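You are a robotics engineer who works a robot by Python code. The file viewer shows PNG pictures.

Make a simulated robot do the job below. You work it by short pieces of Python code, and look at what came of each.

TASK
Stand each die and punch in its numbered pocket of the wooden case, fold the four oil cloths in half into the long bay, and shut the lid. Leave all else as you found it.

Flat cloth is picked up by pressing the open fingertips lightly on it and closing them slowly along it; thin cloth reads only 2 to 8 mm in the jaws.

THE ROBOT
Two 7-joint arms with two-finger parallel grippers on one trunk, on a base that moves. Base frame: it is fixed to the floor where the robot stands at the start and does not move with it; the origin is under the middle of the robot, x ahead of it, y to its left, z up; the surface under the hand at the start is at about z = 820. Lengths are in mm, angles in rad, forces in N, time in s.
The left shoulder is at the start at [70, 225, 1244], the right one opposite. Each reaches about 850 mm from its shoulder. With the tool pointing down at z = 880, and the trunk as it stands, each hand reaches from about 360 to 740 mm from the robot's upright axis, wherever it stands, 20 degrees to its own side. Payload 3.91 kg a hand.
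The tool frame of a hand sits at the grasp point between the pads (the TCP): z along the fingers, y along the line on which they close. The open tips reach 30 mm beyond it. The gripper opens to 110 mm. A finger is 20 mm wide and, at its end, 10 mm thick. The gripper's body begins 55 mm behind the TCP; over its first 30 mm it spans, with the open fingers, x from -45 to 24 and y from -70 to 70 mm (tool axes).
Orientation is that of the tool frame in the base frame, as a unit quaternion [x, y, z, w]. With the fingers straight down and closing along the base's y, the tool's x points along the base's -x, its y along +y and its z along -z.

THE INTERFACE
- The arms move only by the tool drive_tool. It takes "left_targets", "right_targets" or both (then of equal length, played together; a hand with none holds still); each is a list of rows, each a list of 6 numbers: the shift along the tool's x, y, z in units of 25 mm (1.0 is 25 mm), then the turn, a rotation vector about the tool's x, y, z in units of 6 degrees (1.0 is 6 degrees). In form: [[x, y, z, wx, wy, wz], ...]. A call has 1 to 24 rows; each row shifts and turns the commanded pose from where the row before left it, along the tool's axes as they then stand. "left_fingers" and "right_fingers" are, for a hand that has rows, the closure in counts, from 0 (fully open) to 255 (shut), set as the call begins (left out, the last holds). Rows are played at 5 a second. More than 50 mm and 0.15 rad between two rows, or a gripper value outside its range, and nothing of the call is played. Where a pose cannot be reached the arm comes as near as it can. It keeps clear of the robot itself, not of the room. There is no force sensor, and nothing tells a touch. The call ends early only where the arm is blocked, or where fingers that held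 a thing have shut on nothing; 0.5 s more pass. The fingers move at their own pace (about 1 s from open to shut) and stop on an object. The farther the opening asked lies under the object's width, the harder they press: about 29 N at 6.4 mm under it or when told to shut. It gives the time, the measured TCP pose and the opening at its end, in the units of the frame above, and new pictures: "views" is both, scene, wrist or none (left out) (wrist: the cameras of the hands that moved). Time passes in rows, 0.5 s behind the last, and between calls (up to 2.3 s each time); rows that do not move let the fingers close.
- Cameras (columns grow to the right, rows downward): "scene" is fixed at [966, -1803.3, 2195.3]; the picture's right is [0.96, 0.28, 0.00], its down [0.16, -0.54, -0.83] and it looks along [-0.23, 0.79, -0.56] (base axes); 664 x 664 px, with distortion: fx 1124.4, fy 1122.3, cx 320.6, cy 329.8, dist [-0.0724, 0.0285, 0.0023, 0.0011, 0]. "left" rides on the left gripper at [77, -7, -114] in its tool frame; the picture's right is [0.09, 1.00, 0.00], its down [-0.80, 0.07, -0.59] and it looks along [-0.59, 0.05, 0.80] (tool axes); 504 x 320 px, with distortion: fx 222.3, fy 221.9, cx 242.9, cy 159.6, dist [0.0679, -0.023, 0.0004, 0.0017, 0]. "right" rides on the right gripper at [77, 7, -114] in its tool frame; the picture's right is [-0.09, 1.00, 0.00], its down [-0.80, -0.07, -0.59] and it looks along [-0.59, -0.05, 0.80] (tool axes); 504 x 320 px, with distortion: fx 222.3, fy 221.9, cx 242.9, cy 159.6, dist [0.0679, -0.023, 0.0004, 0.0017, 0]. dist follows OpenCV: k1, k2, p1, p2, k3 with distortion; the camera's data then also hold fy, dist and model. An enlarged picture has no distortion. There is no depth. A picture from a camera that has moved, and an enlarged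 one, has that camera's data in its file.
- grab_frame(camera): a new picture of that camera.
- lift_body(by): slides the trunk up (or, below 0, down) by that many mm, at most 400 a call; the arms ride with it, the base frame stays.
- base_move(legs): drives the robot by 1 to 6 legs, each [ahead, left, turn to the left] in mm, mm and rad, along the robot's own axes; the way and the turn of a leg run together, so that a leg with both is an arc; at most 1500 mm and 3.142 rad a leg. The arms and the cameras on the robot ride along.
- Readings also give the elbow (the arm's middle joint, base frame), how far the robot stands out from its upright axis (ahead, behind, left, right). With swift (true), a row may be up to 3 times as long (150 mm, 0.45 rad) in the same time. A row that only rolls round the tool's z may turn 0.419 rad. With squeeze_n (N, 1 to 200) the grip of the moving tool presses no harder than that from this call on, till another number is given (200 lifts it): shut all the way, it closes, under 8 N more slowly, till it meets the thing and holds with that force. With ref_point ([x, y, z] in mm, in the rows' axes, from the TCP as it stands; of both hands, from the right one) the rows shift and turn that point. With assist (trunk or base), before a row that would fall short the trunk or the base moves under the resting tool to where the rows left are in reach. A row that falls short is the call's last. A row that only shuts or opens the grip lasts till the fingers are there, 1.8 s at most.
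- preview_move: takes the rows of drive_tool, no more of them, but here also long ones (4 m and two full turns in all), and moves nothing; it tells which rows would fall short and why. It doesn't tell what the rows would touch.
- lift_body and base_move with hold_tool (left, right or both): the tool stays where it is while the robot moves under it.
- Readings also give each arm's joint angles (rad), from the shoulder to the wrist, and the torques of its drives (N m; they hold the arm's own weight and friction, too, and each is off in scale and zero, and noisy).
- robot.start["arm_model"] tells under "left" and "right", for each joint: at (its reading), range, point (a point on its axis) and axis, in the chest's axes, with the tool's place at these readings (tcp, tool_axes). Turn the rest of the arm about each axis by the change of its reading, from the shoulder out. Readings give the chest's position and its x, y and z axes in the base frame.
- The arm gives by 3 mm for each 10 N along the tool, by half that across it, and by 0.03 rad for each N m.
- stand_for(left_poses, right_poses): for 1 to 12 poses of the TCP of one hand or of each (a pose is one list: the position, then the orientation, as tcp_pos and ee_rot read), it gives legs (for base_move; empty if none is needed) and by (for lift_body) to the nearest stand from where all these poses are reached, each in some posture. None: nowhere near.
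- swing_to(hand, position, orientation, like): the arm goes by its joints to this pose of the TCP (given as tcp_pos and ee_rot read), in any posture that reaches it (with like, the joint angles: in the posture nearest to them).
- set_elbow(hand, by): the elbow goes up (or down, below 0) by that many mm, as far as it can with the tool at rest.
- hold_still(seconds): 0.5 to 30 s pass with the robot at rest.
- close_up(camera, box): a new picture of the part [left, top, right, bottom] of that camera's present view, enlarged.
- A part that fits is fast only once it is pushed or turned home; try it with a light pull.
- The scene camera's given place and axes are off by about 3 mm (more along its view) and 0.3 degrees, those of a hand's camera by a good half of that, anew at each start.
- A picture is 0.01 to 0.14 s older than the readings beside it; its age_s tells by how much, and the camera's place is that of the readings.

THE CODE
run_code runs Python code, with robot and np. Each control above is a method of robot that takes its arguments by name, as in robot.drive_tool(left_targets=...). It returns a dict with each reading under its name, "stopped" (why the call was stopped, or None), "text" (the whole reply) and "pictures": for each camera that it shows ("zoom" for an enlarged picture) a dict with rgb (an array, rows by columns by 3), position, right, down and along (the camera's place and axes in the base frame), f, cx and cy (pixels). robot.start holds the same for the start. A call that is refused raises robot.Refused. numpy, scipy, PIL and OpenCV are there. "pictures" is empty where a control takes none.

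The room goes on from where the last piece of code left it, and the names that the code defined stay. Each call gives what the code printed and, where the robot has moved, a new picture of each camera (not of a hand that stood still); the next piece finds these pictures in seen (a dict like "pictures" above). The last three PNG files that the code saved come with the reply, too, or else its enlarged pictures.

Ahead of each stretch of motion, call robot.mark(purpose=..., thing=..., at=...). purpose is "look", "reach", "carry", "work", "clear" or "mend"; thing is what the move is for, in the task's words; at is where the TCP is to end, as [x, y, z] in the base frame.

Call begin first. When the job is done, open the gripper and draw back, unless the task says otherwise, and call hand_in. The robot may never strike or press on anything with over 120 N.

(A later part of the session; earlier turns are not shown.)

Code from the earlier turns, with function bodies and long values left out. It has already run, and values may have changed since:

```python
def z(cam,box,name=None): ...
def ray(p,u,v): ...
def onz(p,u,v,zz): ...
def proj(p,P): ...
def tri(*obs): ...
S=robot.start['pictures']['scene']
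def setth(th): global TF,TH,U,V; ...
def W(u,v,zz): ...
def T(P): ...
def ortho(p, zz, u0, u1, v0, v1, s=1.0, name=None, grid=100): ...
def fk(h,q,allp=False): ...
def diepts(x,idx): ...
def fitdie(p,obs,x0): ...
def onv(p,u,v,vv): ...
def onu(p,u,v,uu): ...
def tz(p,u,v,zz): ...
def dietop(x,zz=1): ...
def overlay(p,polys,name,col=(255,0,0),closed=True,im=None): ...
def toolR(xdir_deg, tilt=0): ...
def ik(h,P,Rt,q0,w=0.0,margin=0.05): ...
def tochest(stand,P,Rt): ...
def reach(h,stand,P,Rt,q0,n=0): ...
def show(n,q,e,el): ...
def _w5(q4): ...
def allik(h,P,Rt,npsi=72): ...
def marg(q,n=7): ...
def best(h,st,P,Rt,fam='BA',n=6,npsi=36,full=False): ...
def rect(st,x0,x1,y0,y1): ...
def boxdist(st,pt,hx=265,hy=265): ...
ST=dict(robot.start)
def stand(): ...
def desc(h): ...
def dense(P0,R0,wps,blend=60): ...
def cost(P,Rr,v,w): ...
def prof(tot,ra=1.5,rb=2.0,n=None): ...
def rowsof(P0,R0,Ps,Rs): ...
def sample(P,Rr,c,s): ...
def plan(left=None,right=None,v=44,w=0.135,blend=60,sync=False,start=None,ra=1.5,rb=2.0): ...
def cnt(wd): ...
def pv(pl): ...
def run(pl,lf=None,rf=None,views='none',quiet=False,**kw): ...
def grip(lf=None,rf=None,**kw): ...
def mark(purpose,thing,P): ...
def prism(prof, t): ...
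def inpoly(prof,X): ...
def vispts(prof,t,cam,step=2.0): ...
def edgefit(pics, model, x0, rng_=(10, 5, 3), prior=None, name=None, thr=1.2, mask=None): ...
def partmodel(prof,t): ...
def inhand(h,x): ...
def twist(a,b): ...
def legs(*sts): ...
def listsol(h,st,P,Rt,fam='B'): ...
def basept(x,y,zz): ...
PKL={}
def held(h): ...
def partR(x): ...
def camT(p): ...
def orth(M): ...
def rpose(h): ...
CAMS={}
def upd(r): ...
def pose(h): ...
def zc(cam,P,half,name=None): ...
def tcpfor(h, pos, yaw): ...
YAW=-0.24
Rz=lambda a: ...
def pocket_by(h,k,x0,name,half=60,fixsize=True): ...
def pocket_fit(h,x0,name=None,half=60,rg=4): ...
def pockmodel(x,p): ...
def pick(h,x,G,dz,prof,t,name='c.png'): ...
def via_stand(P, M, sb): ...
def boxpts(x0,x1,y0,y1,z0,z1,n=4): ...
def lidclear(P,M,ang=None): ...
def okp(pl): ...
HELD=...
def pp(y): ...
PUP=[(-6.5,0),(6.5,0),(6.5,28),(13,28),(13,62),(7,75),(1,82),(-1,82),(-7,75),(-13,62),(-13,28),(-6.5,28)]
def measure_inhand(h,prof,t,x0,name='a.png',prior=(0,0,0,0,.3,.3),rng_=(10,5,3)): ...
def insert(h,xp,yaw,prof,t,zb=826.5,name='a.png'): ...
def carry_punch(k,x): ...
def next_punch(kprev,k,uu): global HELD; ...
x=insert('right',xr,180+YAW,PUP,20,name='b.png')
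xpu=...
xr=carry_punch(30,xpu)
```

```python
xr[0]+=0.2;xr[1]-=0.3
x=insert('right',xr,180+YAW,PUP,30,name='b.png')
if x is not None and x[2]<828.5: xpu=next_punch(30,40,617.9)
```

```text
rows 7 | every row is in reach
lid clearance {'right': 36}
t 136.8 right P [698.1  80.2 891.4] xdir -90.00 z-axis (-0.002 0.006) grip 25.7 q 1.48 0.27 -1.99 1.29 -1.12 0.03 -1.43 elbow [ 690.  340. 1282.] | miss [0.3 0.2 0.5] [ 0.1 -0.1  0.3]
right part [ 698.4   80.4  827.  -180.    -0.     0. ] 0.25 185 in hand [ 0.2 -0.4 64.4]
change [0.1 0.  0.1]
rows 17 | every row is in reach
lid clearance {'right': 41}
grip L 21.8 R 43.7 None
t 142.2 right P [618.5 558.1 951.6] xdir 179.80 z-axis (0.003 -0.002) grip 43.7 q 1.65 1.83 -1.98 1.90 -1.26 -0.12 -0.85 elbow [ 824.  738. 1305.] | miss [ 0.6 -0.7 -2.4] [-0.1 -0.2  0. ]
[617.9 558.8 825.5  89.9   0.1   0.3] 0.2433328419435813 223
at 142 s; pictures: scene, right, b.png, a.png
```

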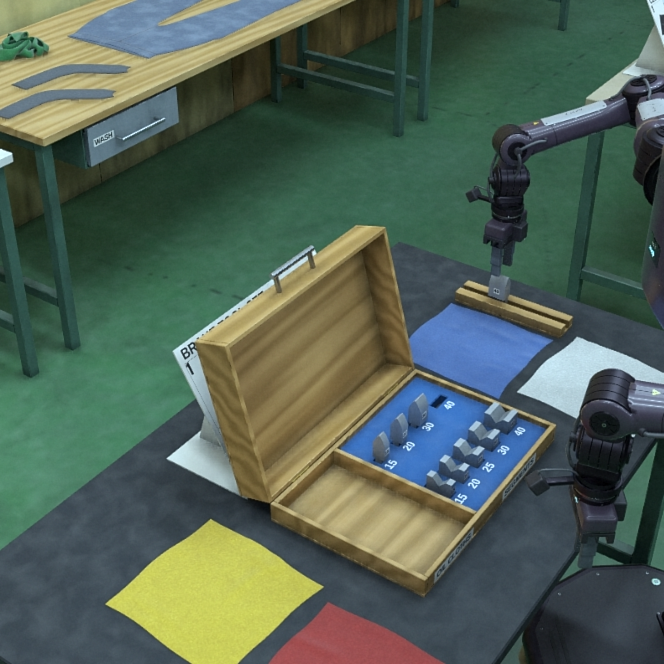

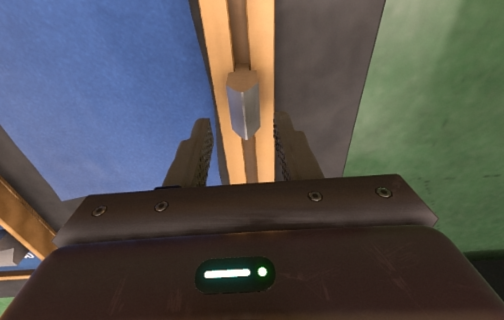

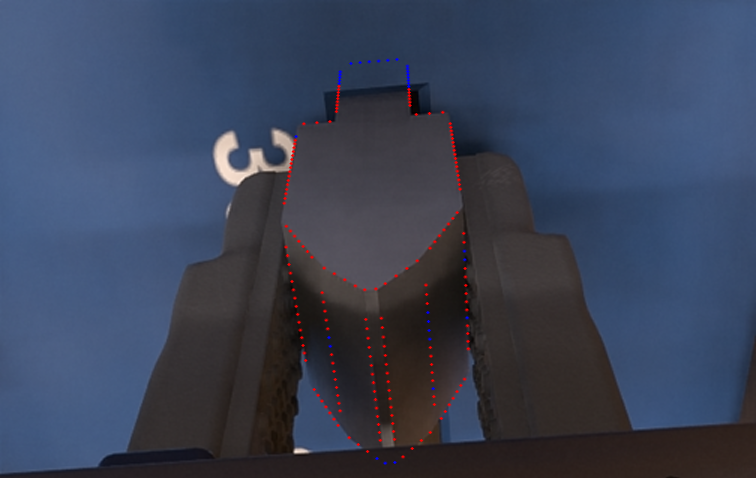

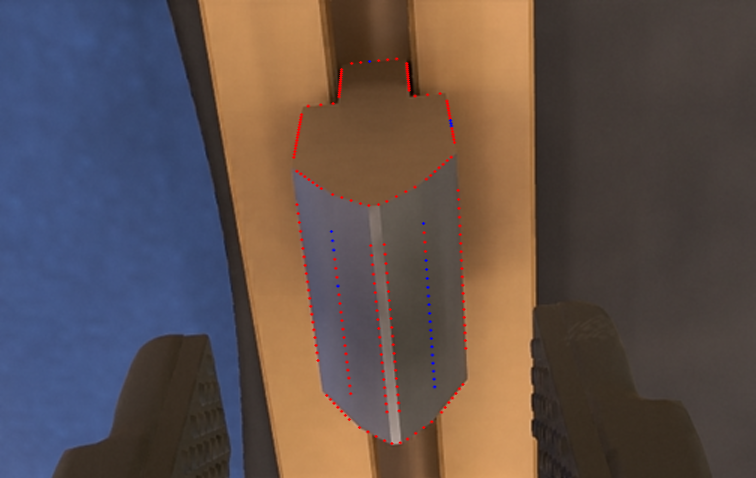

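```python
xr=carry_punch(40,xpu)
```

```text
t 143.3 right P [617.6 559.1 889.8] xdir 179.79 z-axis (0.004 -0.002) grip 43.7 q 1.54 1.72 -2.12 1.80 -1.01 -0.12 -0.86 elbow [ 798.  723. 1308.] | miss [-0.3  0.3  0.3] [-0.1 -0.2 -0.1]
grip L 21.8 R 25.7 None
right part [618.2 558.8 824.9  89.8   0.1   0.1] 0.31 210 in hand [-0.3 -0.4 64.2]
rows 17 | every row is in reach
lid clearance {'right': 49}
t 148.9 right P [698.8 159.9 938.7] xdir -90.42 z-axis (-0.008 0.007) grip 25.7 q 1.58 0.56 -1.96 1.69 -1.19 -0.04 -1.36 elbow [ 663.  423. 1313.] | miss [0.9 0.7 0.5] [-0.   0.4 -0.2]
right part [698.7 160.5 874.7 179.6  -0.1  -0.2] 0.28 221 in hand [-0.2 -0.5 63.9]
right pocket [698.  160.2] shift -0.2 0.3 pts 38 80
at 149 s; pictures: scene, right, c.png, b.png, a.png
```

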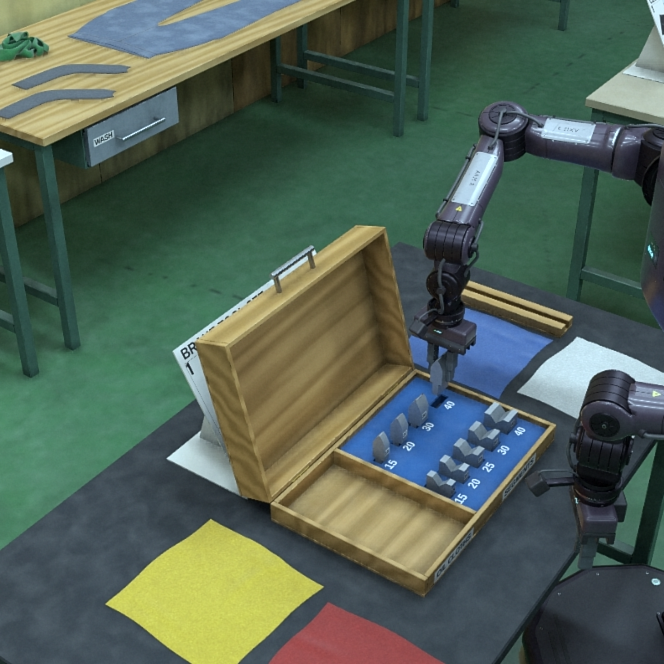

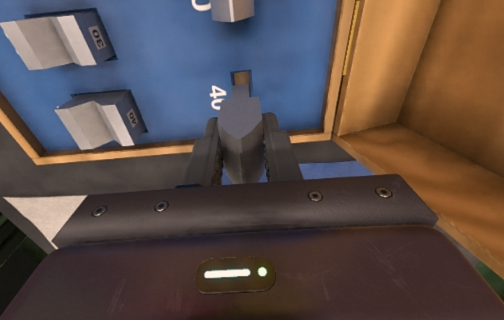

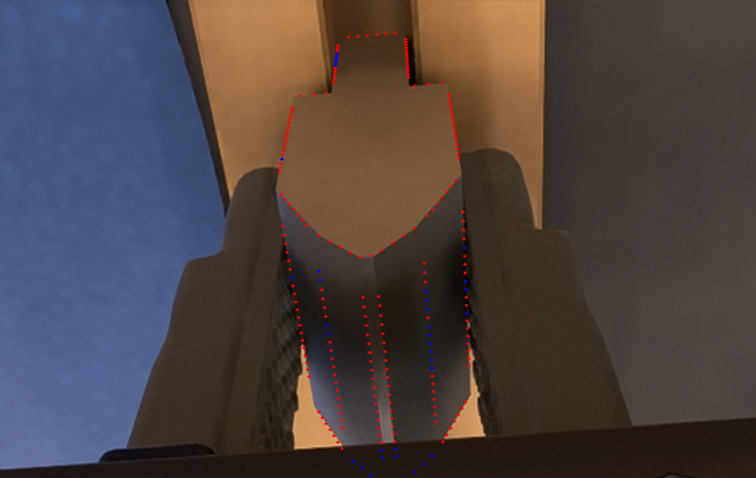

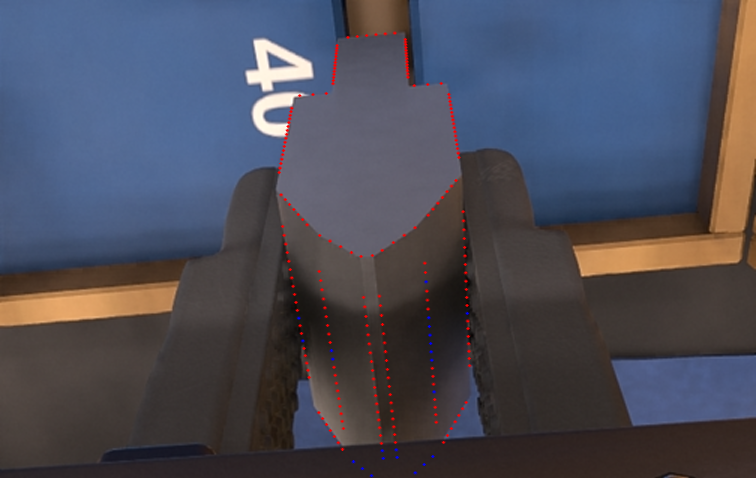

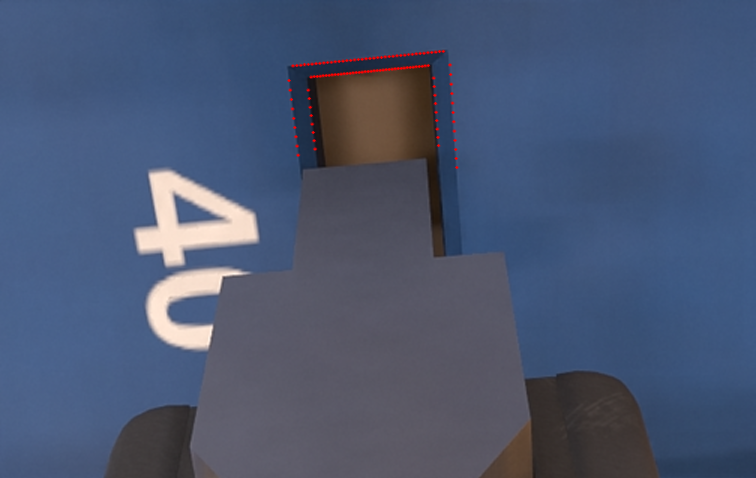

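```python
xr[0]+=0.2
x=insert('right',xr,180+YAW,PUP,40,name=None)
z('scene',[95,490,345,664],'a.png');z('scene',[500,310,664,470],'b.png')
ortho(S,821,450,1120,-680,620,0.9,'c.png',grid=50)
```

```text
rows 8 | every row is in reach
lid clearance {'right': 36}
t 150.8 right P [698.2 159.  890.6] xdir -90.10 z-axis (-0.001 0.003) grip 25.7 q 1.49 0.53 -2.00 1.59 -1.10 -0.08 -1.42 elbow [ 666.  413. 1287.] | miss [ 0.2 -0.6  0.1] [-0.1 -0.1  0.2]
right part [698.6 159.4 826.5 180.    0.2   0.2] 0.29 201 in hand [-0.2 -0.5 64. ]
change [ 0.1 -0.   0.1]
at 151 s; pictures: scene, right, a.png, b.png, c.png
```

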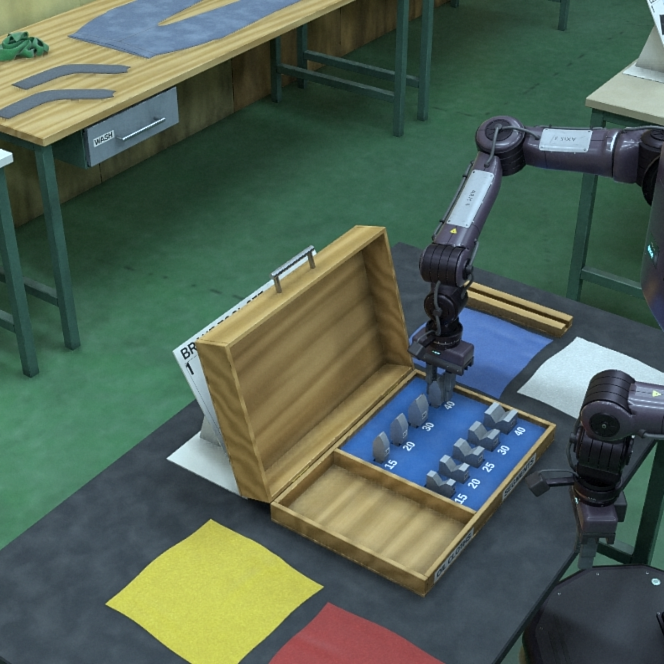

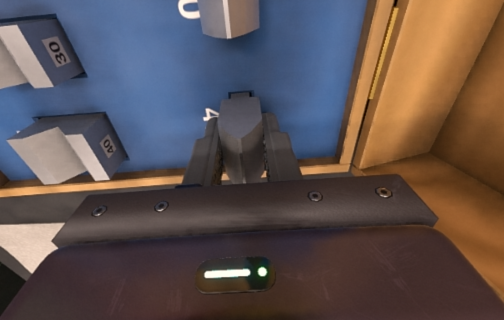

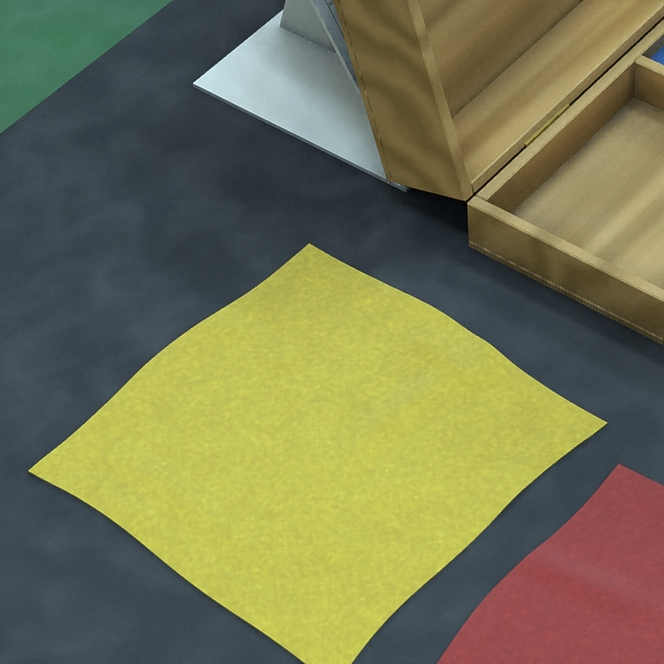

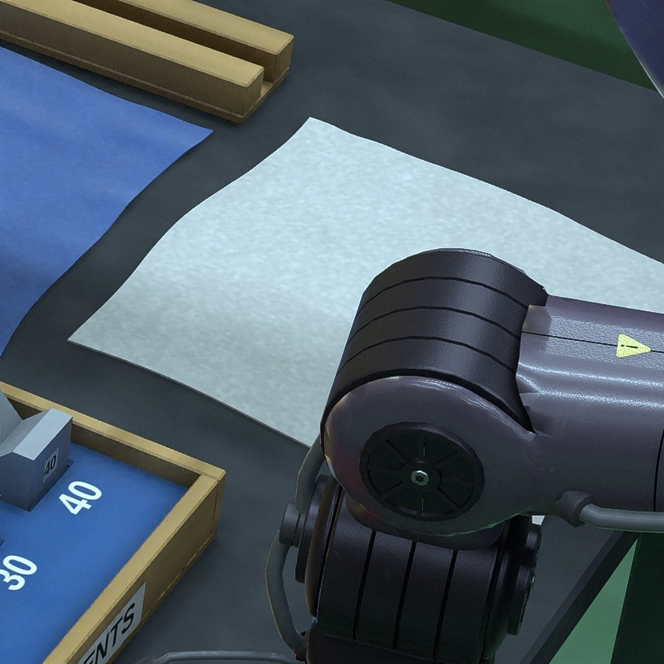

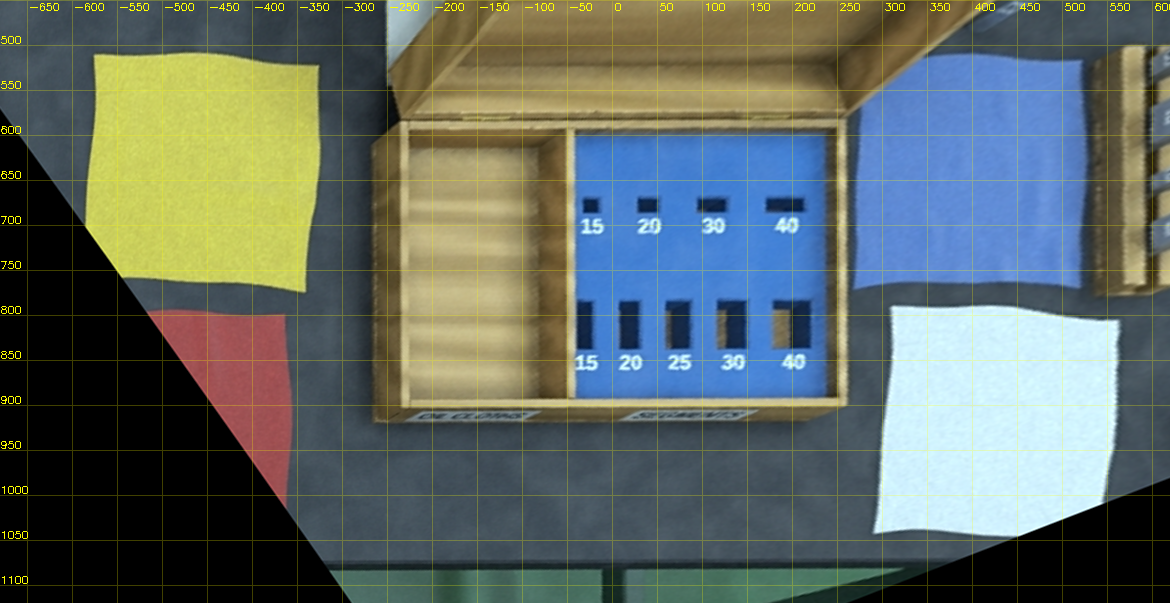

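```python
SC=np.array([1153,332,186.])
def pvat(st,wl,wr):
    # preview poses as they would be at another stand (long rows, nothing moves)
    kw={}
    for h,wp in(('left',wl),('right',wr)):
        Q=[via_stand(np.array(P,float)+[0,0,(stand()[3]-st[3]) if len(st)>3 else 0],M,st) for P,M in wp];kw[h+'_targets']=rowsof(*pose(h),[q[0] for q in Q],[q[1] for q in Q])
    r=robot.preview_move(**kw);print(r['text'][:1200])
G=toolR(180)
for sp in(190,205):
  for st in([1153,332,186.],):
    wr=[((660,440,980),toolR(220))]+[((643-sp/2,394,zz),G) for zz in(930,850,960,1075)]
    wl=[((800,100,1000),G)]+[((643+sp/2,394,zz),G) for zz in(930,850,960,1075)]
    print(sp,st);pvat(np.array(st),wl,wr)
zq=zc('scene',T(onz(S,545,485,1120)),40,'a.png')
```

```text
190 [1153, 332, 186.0]
every row is in reach
205 [1153, 332, 186.0]
every row is in reach
at 151 s; pictures: scene, a.png
```

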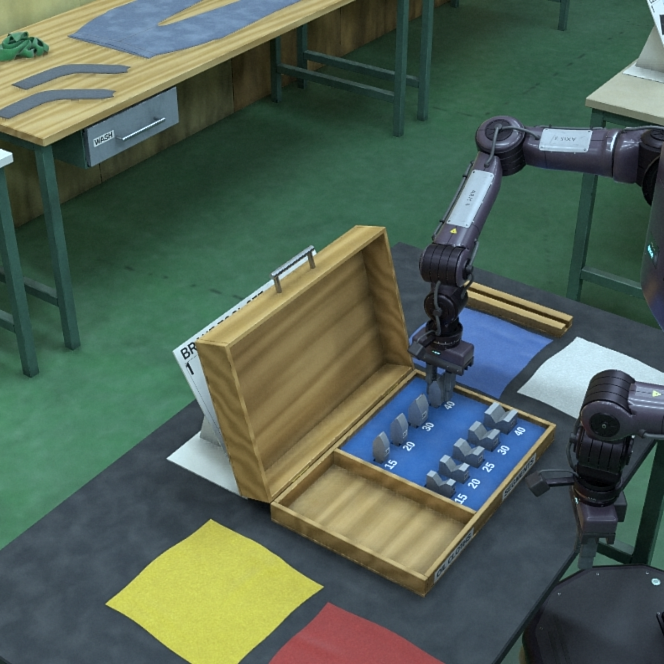

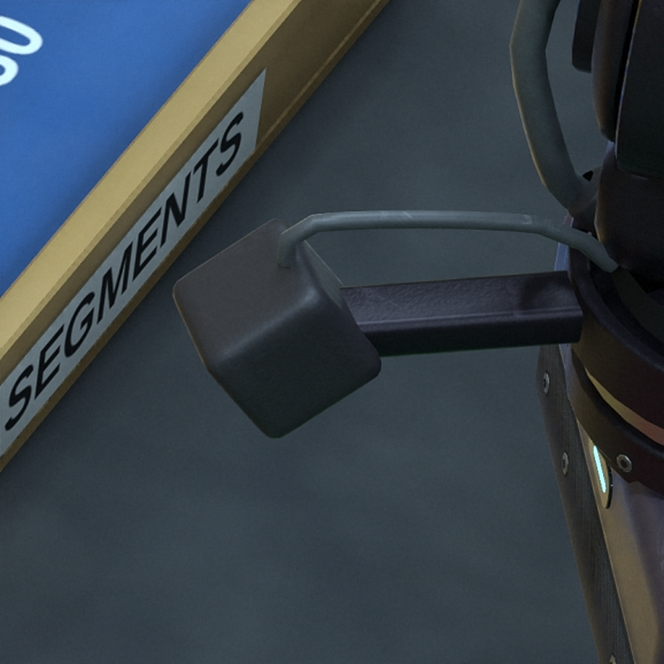

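```python
HAND=np.r_[boxpts(-45,30,-70,70,-135,-55),boxpts(60,103,-22,22,-142,-100),boxpts(-10,10,-40,40,-55,30),np.array([[58*np.cos(a),58*np.sin(a),c] for a in np.linspace(0,6.28,12) for c in(-150,-190,-240)])]
Pr,Mr=pose('right')
wr=[(Pr+[0,0,80],Mr,40),((720,215,985),toolR(250))]
if okp(plan(right=wr)):
    mark('clear','punch 40',Pr+[0,0,80]);grip(rf=38);HELD={}
    r=run(plan(right=wr))
    mark('reach','blue oil cloth',(548,394,849))
    r=upd(robot.base_move(legs=legs(SC)));print(r['stopped'],r.get('cut short'),stand());print(desc('left'));print(desc('right'))
    ortho(CAMS['right'],821,450,1100,200,620,1.2,'a.png',grid=50)
    ortho(robot.grab_frame(camera='scene')['pictures']['scene'],821,450,1100,200,620,1.2,'b.png',grid=50)
```

```text
rows 6 | every row is in reach
lid clearance {'right': 40}
grip L 21.8 R 37.8 None
t 153.0 right P [720.  215.1 984.8] xdir -109.98 z-axis (0.002 0.005) grip 37.8 q 1.71 0.76 -1.97 1.98 -1.25 -0.02 -0.93 elbow [ 660.  481. 1340.] | miss [ 0.   0.1 -0.2] [ 0.3 -0.1  0. ]
None None [1153.3  334.4  185.6 1316. ]
left P [ 859.1 -111.5 1011.7] xdir -178.46 z-axis (0.004 0.000) grip 21.8 q 1.92 1.64 -2.04 2.08 -1.48 -0.08 -1.20 elbow [1133. -194. 1307.]
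right P [722.5 466.  984.7] xdir -142.19 z-axis (0.005 0.002) grip 37.8 q 1.71 0.76 -1.97 1.98 -1.25 -0.02 -0.94 elbow [ 814.  722. 1340.]
at 155 s; pictures: scene, right, left, a.png, b.png
```

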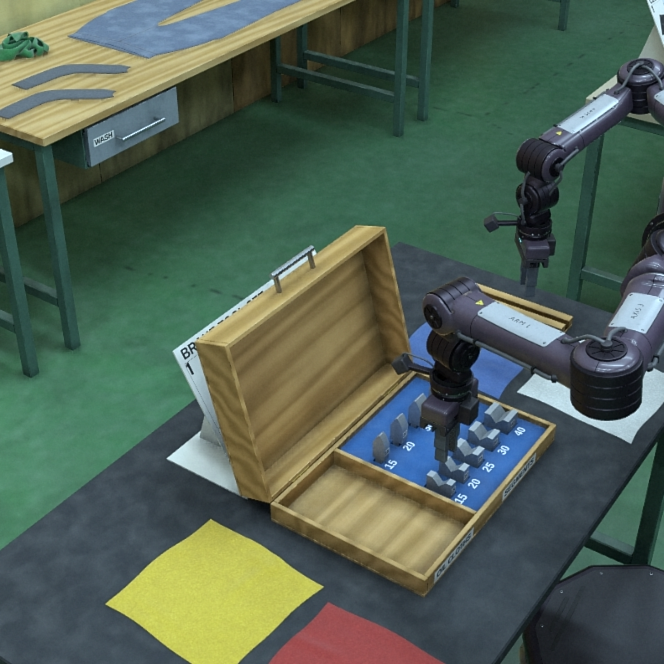

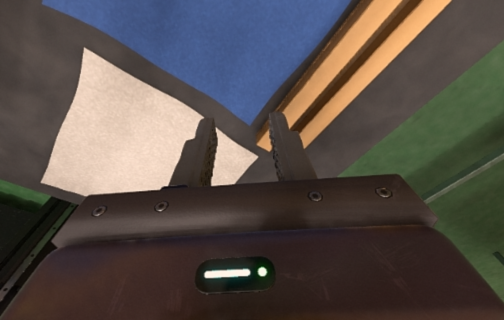

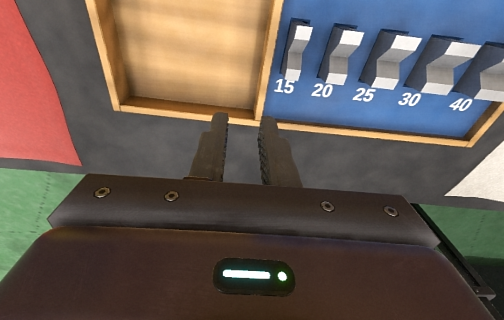

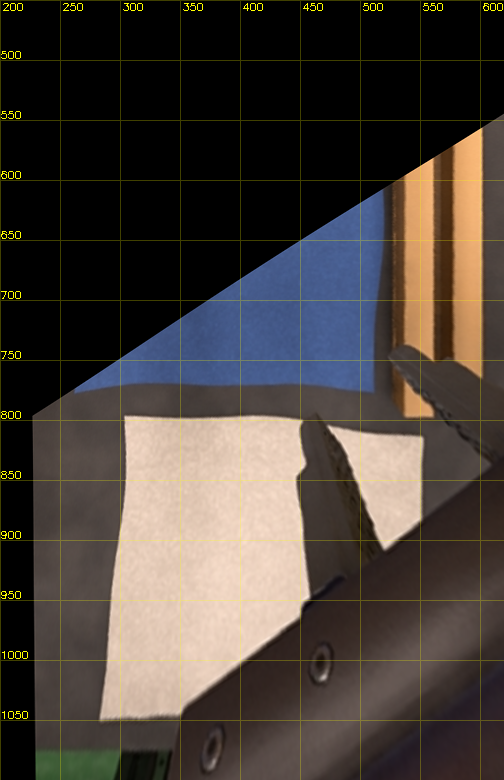

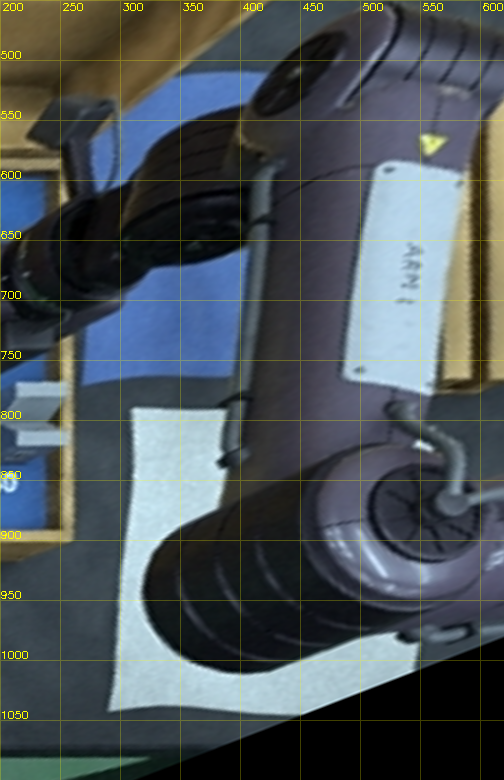

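```python
G=toolR(180)
wr=[((570,398,950),G),((549,390,900),G)]
wl=[((800,230,990),G),((748,386,950),G,50),((745,386,900),G)]
pl=plan(left=wl,right=wr,blend=100)
def gap(pl):
    from scipy.spatial import cKDTree
    return min(cKDTree(HAND@a.T+p).query(HAND@b.T+q)[0].min() for p,a,q,b in zip(pl['left']['P'],pl['left']['R'],pl['right']['P'],pl['right']['R']))
print(gap(pl))
if okp(pl):
    r=run(pl,lf=38,rf=38)
    ortho(CAMS['right'],823,460,820,220,560,2,'a.png',grid=50);ortho(CAMS['left'],823,620,1100,220,600,1.6,'b.png',grid=50)
```

```text
33.542615119211796
rows 15 | every row is in reach
lid clearance {'left': 131, 'right': 112}
t 159.1 left P [745.9 385.1 899.6] xdir 179.96 z-axis (-0.002 -0.004) grip 37.8 q 1.48 -0.12 -1.98 1.38 -1.17 -0.03 -0.16 elbow [ 807.  130. 1280.] | miss [ 0.9 -0.9 -0.4] [-0.2  0.1 -0. ]
t 159.1 right P [548.8 388.9 900.1] xdir 179.83 z-axis (0.004 0.000) grip 37.8 q 1.45 0.16 -1.96 0.86 -1.18 0.16 -0.71 elbow [ 765.  554. 1271.] | miss [-0.2 -1.1  0.1] [ 0.  -0.2 -0.2]
at 159 s; pictures: scene, right, left, a.png, b.png
```

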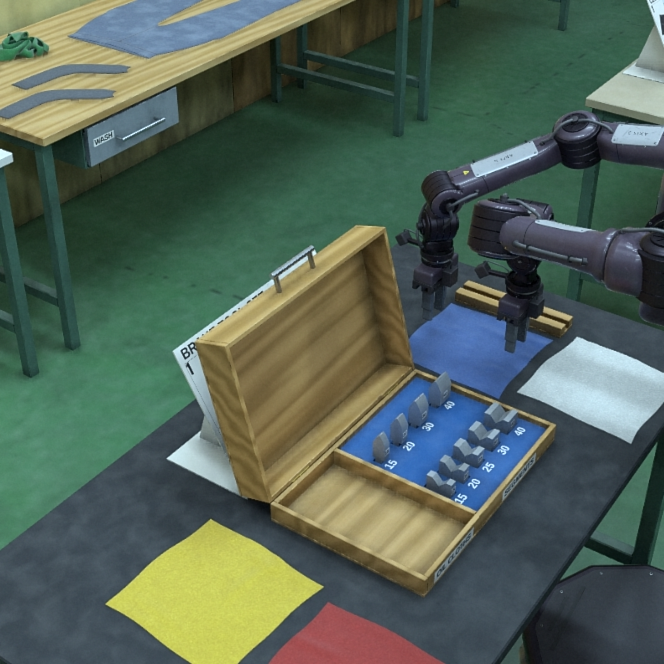

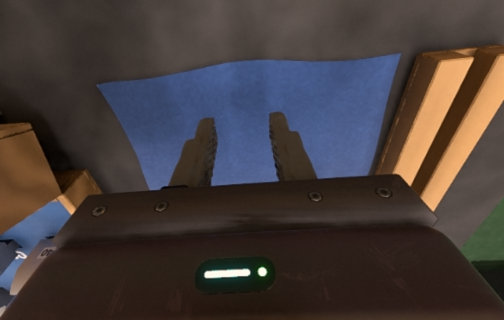

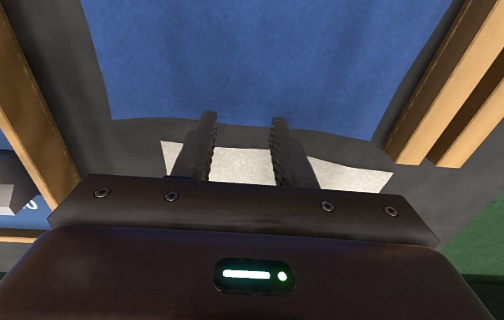

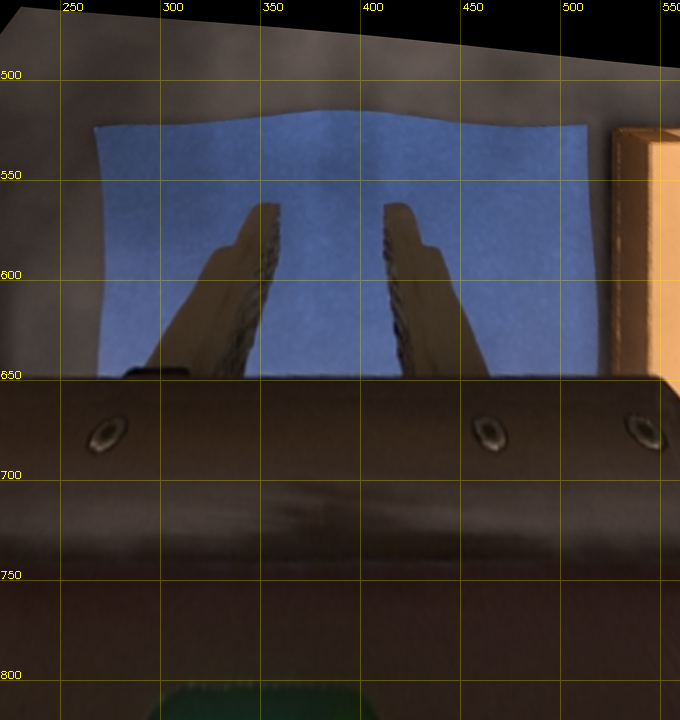

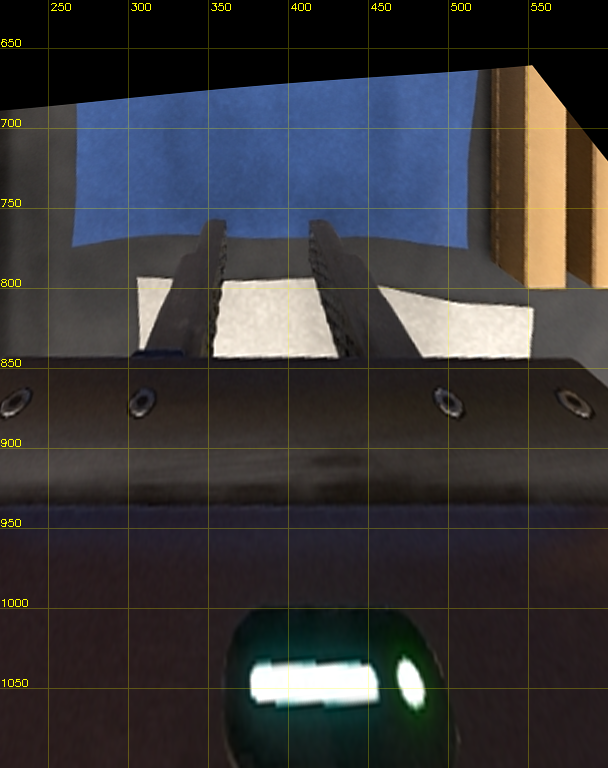

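```python
pR=np.array([545,391.5,850.0]);pLf=np.array([742,389.5,850.0])
pl=plan(left=[(pLf+[0,0,14],G,0),(pLf,G)],right=[(pR+[0,0,14],G,0),(pR,G)],v=16,rb=3)
if okp(pl):
    r=run(pl)
    print(ST['left_joint torques'],ST['right_joint torques'])
    zc('right',pR-[0,0,28],70,'a.png');zc('left',pLf-[0,0,28],70,'b.png');zc('scene',(643,390,830),65,'c.png')
```

```text
rows 6 | every row is in reach
lid clearance {'left': 154, 'right': 111}
t 160.8 left P [742.3 389.  851.3] xdir 179.96 z-axis (0.004 0.005) grip 38.0 q 1.38 -0.16 -2.05 1.24 -1.09 -0.04 -0.23 elbow [ 814.  144. 1250.] | miss [ 0.3 -0.5  1.3] [ 0.3 -0.2 -0. ]
t 160.8 right P [544.8 391.3 850.9] xdir 179.90 z-axis (-0.000 -0.004) grip 37.8 q 1.34 0.07 -2.01 0.67 -1.09 0.20 -0.78 elbow [ 771.  530. 1240.] | miss [-0.2 -0.2  0.9] [-0.2  0.  -0.1]
[16.11, -2.52, 4.56, -0.87, 0.25, -0.09, -0.07] [21.23, 0.09, 3.89, -1.16, 0.15, -0.24, 0.04]
at 161 s; pictures: scene, right, left, a.png, b.png, c.png
```

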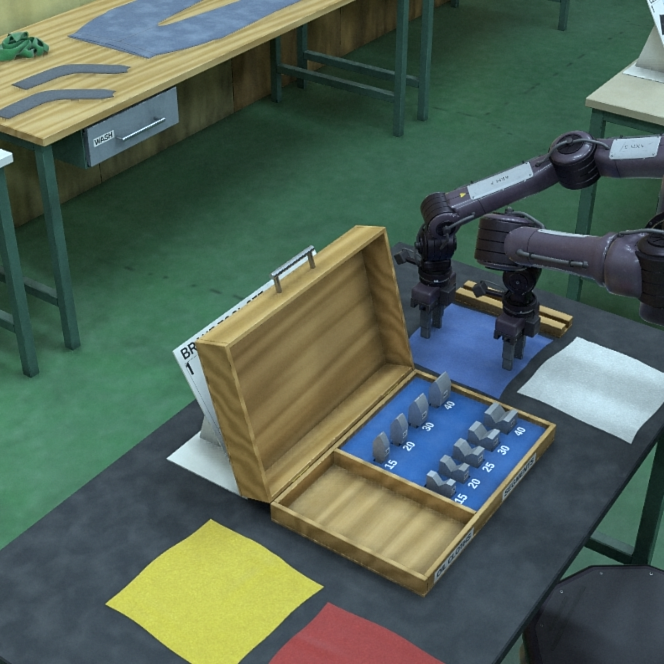

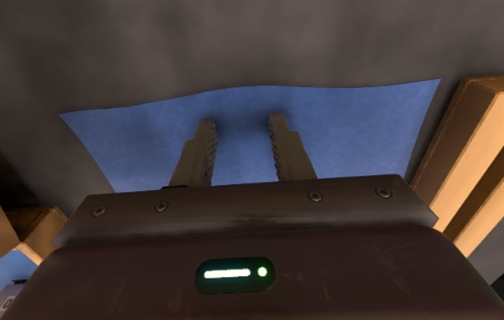

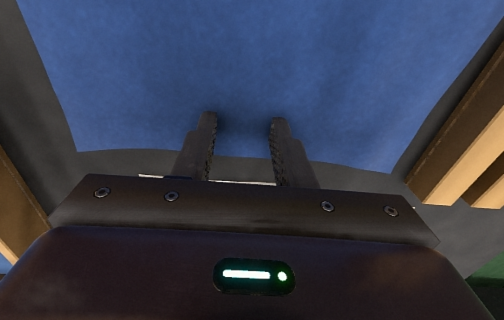

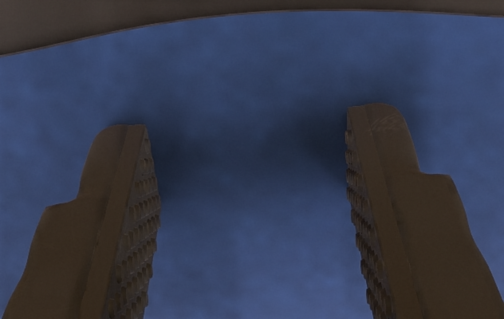

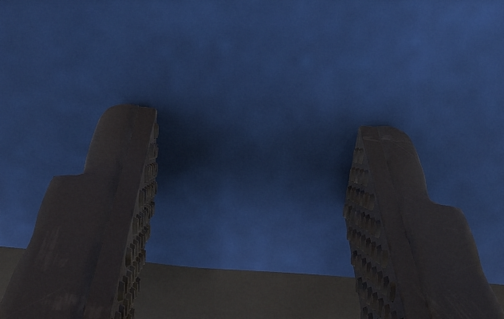

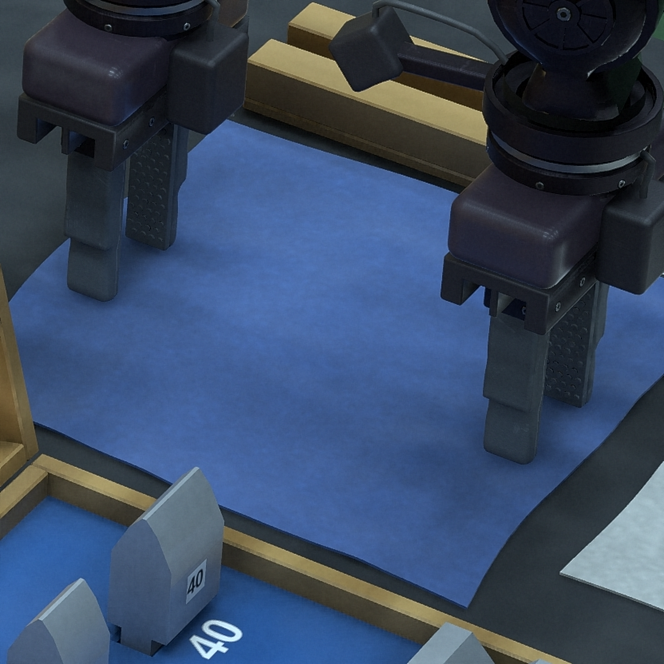

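```python
rows=[[0,0,0.8/25,0,0,0]]+[[0]*6]*5
r=upd(robot.drive_tool(left_targets=rows,right_targets=rows,left_fingers=255,right_fingers=255,squeeze_n=7))
print(r['stopped'],ST['clock']);print(desc('left'));print(desc('right'))
zc('right',pR-[0,0,28],70,'a.png');zc('left',pLf-[0,0,28],70,'b.png');zc('scene',(643,390,830),65,'c.png')
```

```text
None 165.3
left P [742.  389.4 851.4] xdir 179.88 z-axis (0.002 0.003) grip 2.5 q 1.38 -0.17 -2.05 1.23 -1.09 -0.04 -0.23 elbow [ 814.  145. 1250.]
right P [545.1 391.7 850.4] xdir -179.59 z-axis (-0.003 -0.002) grip 0.0 q 1.34 0.08 -2.01 0.67 -1.09 0.20 -0.79 elbow [ 772.  530. 1240.]
at 165 s; pictures: scene, right, left, a.png, b.png, c.png
```

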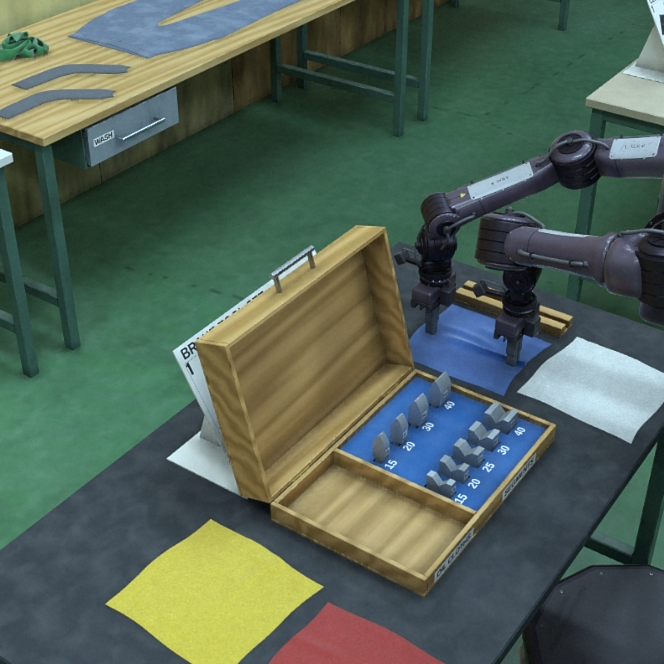

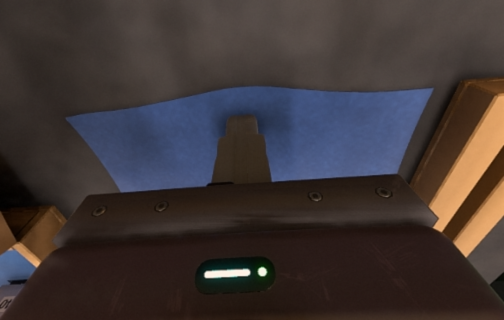

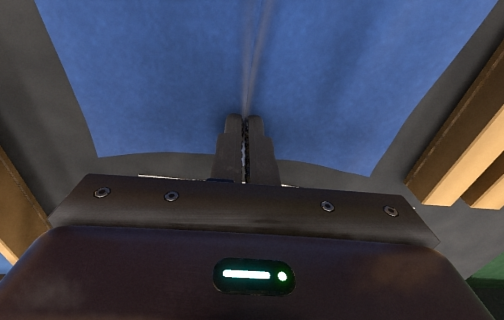

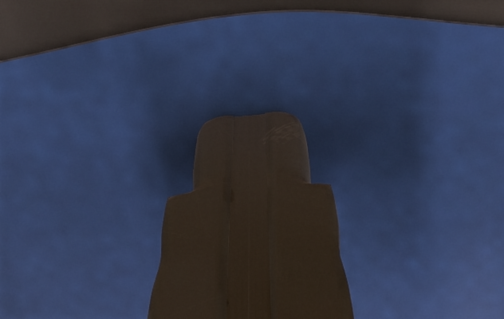

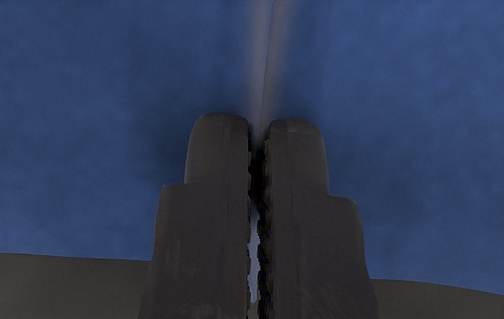

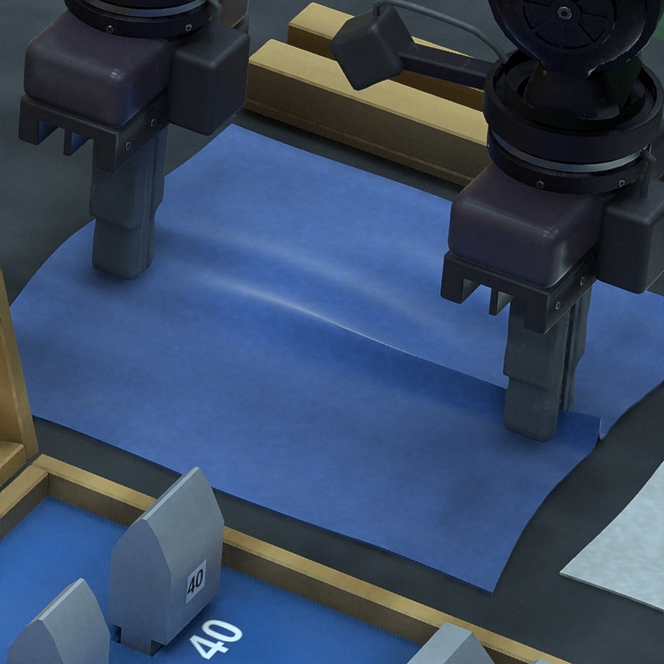

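```python
mark('mend','blue oil cloth',pR)
r=upd(robot.drive_tool(right_targets=[[0,0,-7/25,0,0,0],[0]*6],right_fingers=cnt(38),squeeze_n=200));print(desc('right'),ST['right_joint torques'])
pl=plan(right=[((545,391.5,847.5),G)],v=5);r=run(pl);print(ST['right_joint torques']);print(desc('left'),ST['left_joint torques'])
```

```text
right P [544.6 391.2 856.2] xdir 179.89 z-axis (-0.002 -0.003) grip 38.0 q 1.35 0.09 -2.00 0.70 -1.10 0.19 -0.77 elbow [ 771.  534. 1243.] [20.94, -0.63, 3.91, -1.67, -0.02, -0.11, 0.0]
t 167.3 right P [545.7 391.1 850.4] xdir -179.75 z-axis (-0.003 -0.001) grip 38.0 q 1.34 0.08 -2.01 0.67 -1.09 0.19 -0.78 elbow [ 772.  530. 1239.] | miss [ 0.7 -0.4  2.9] [-0.1  0.2  0.2]
[19.01, -0.23, 3.07, -1.87, 0.13, -0.36, -0.04]
left P [742.1 389.3 851.4] xdir 179.91 z-axis (0.001 0.003) grip 2.5 q 1.38 -0.17 -2.05 1.23 -1.09 -0.04 -0.23 elbow [ 814.  145. 1250.] [14.17, -3.24, 4.21, 0.0, -0.08, 0.24, -0.07]
at 167 s; pictures: scene, right
```

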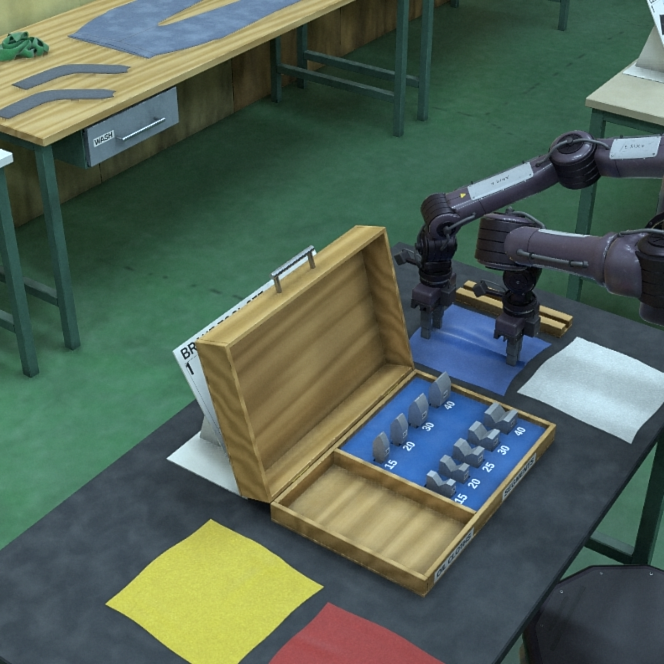

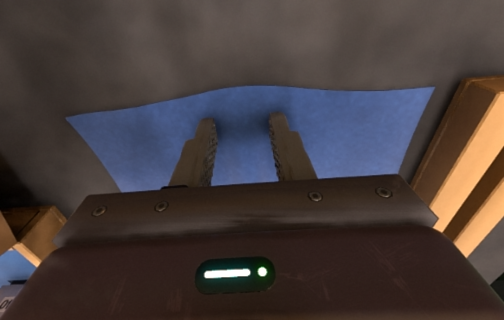

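```python
rows=[[0]*6]*5
r=upd(robot.drive_tool(right_targets=rows,right_fingers=255,squeeze_n=7))
print(r['stopped'],ST['clock']);print(desc('left'));print(desc('right'))
zc('right',pR-[0,0,28],70,'a.png');zc('scene',(643,390,830),65,'c.png')
```

```text
None 171.2
left P [741.9 389.5 851.3] xdir 179.88 z-axis (0.002 0.003) grip 2.5 q 1.38 -0.17 -2.05 1.23 -1.09 -0.04 -0.23 elbow [ 815.  145. 1250.]
right P [545.3 391.4 850.3] xdir -179.57 z-axis (-0.002 -0.000) grip 2.3 q 1.34 0.07 -2.01 0.66 -1.09 0.20 -0.79 elbow [ 772.  528. 1239.]
at 171 s; pictures: scene, right, a.png, c.png
```

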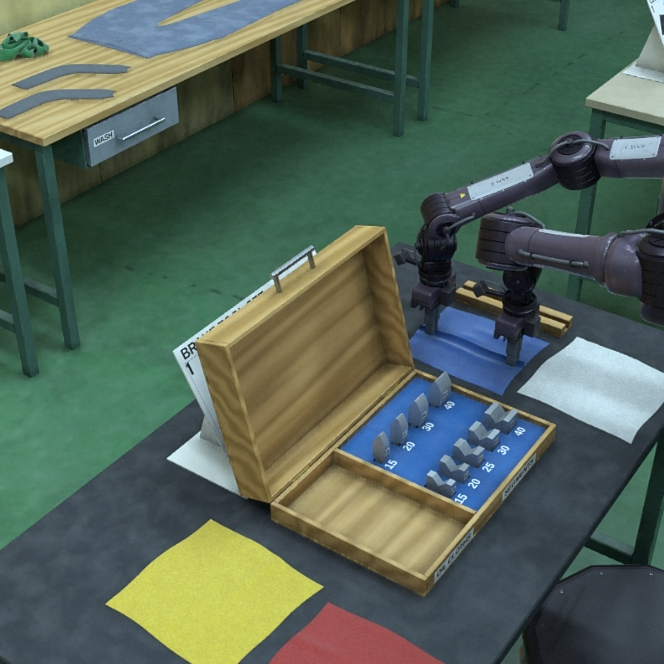

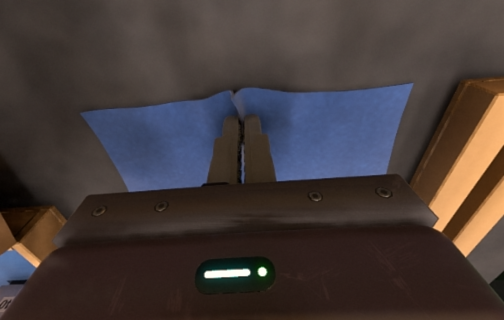

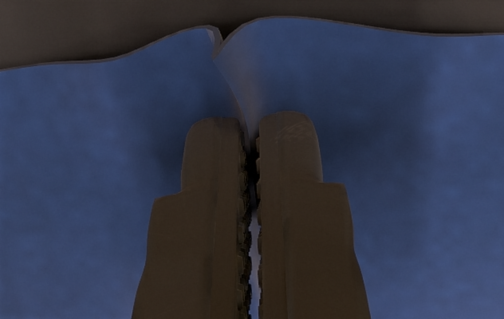

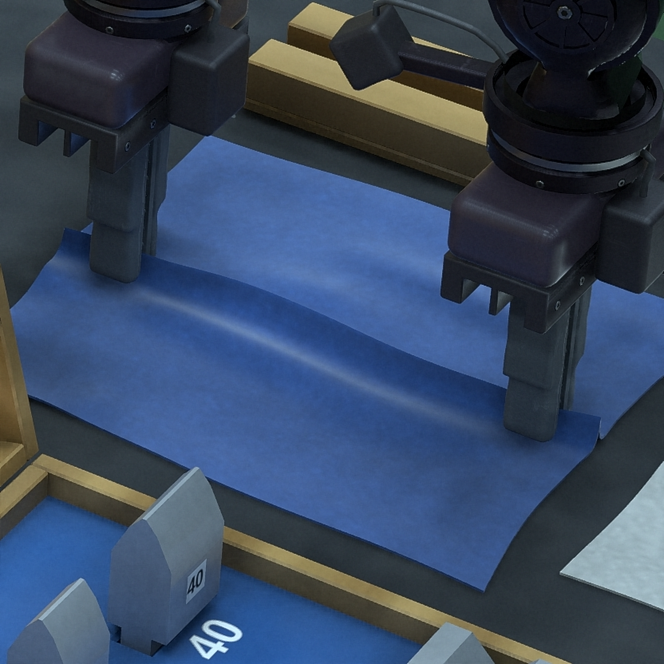

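```python
st0={'left':(pose('left')[0]-[0,0,2.1],pose('left')[1]),'right':(pose('right')[0]-[0,0,2.8],pose('right')[1])}
pl=plan(left=[((742,389.5,1072),G)],right=[((545,391.5,1072),G)],v=30,ra=3,rb=3,start=st0,sync=True)
if okp(pl):
    mark('work','blue oil cloth',(545,391.5,1072))
    r=run(pl,lf=0,rf=0,squeeze_n=200)
    zc('scene',(643,390,980),85,'c.png');zc('right',(560,391,980),110,'a.png');zc('left',(742,389,980),110,'b.png')
```

```text
rows 11 | every row is in reach
lid clearance {'left': 154, 'right': 113}
t 174.5 left P [ 743.2  389.3 1071. ] xdir 179.89 z-axis (0.001 0.003) grip 2.5 q 1.95 -0.07 -1.88 1.61 -1.21 0.36 0.02 elbow [ 823.  119. 1419.] | miss [ 1.2 -0.2 -1. ] [ 0.2 -0.1 -0.1]
t 174.5 right P [ 545.6  391.5 1072.9] xdir 179.95 z-axis (0.004 0.003) grip 2.3 q 1.89 0.21 -2.12 1.14 -1.26 0.48 -0.56 elbow [ 773.  572. 1399.] | miss [ 0.6 -0.   0.9] [ 0.2 -0.2 -0. ]
at 175 s; pictures: scene, right, left, c.png, a.png, b.png
```

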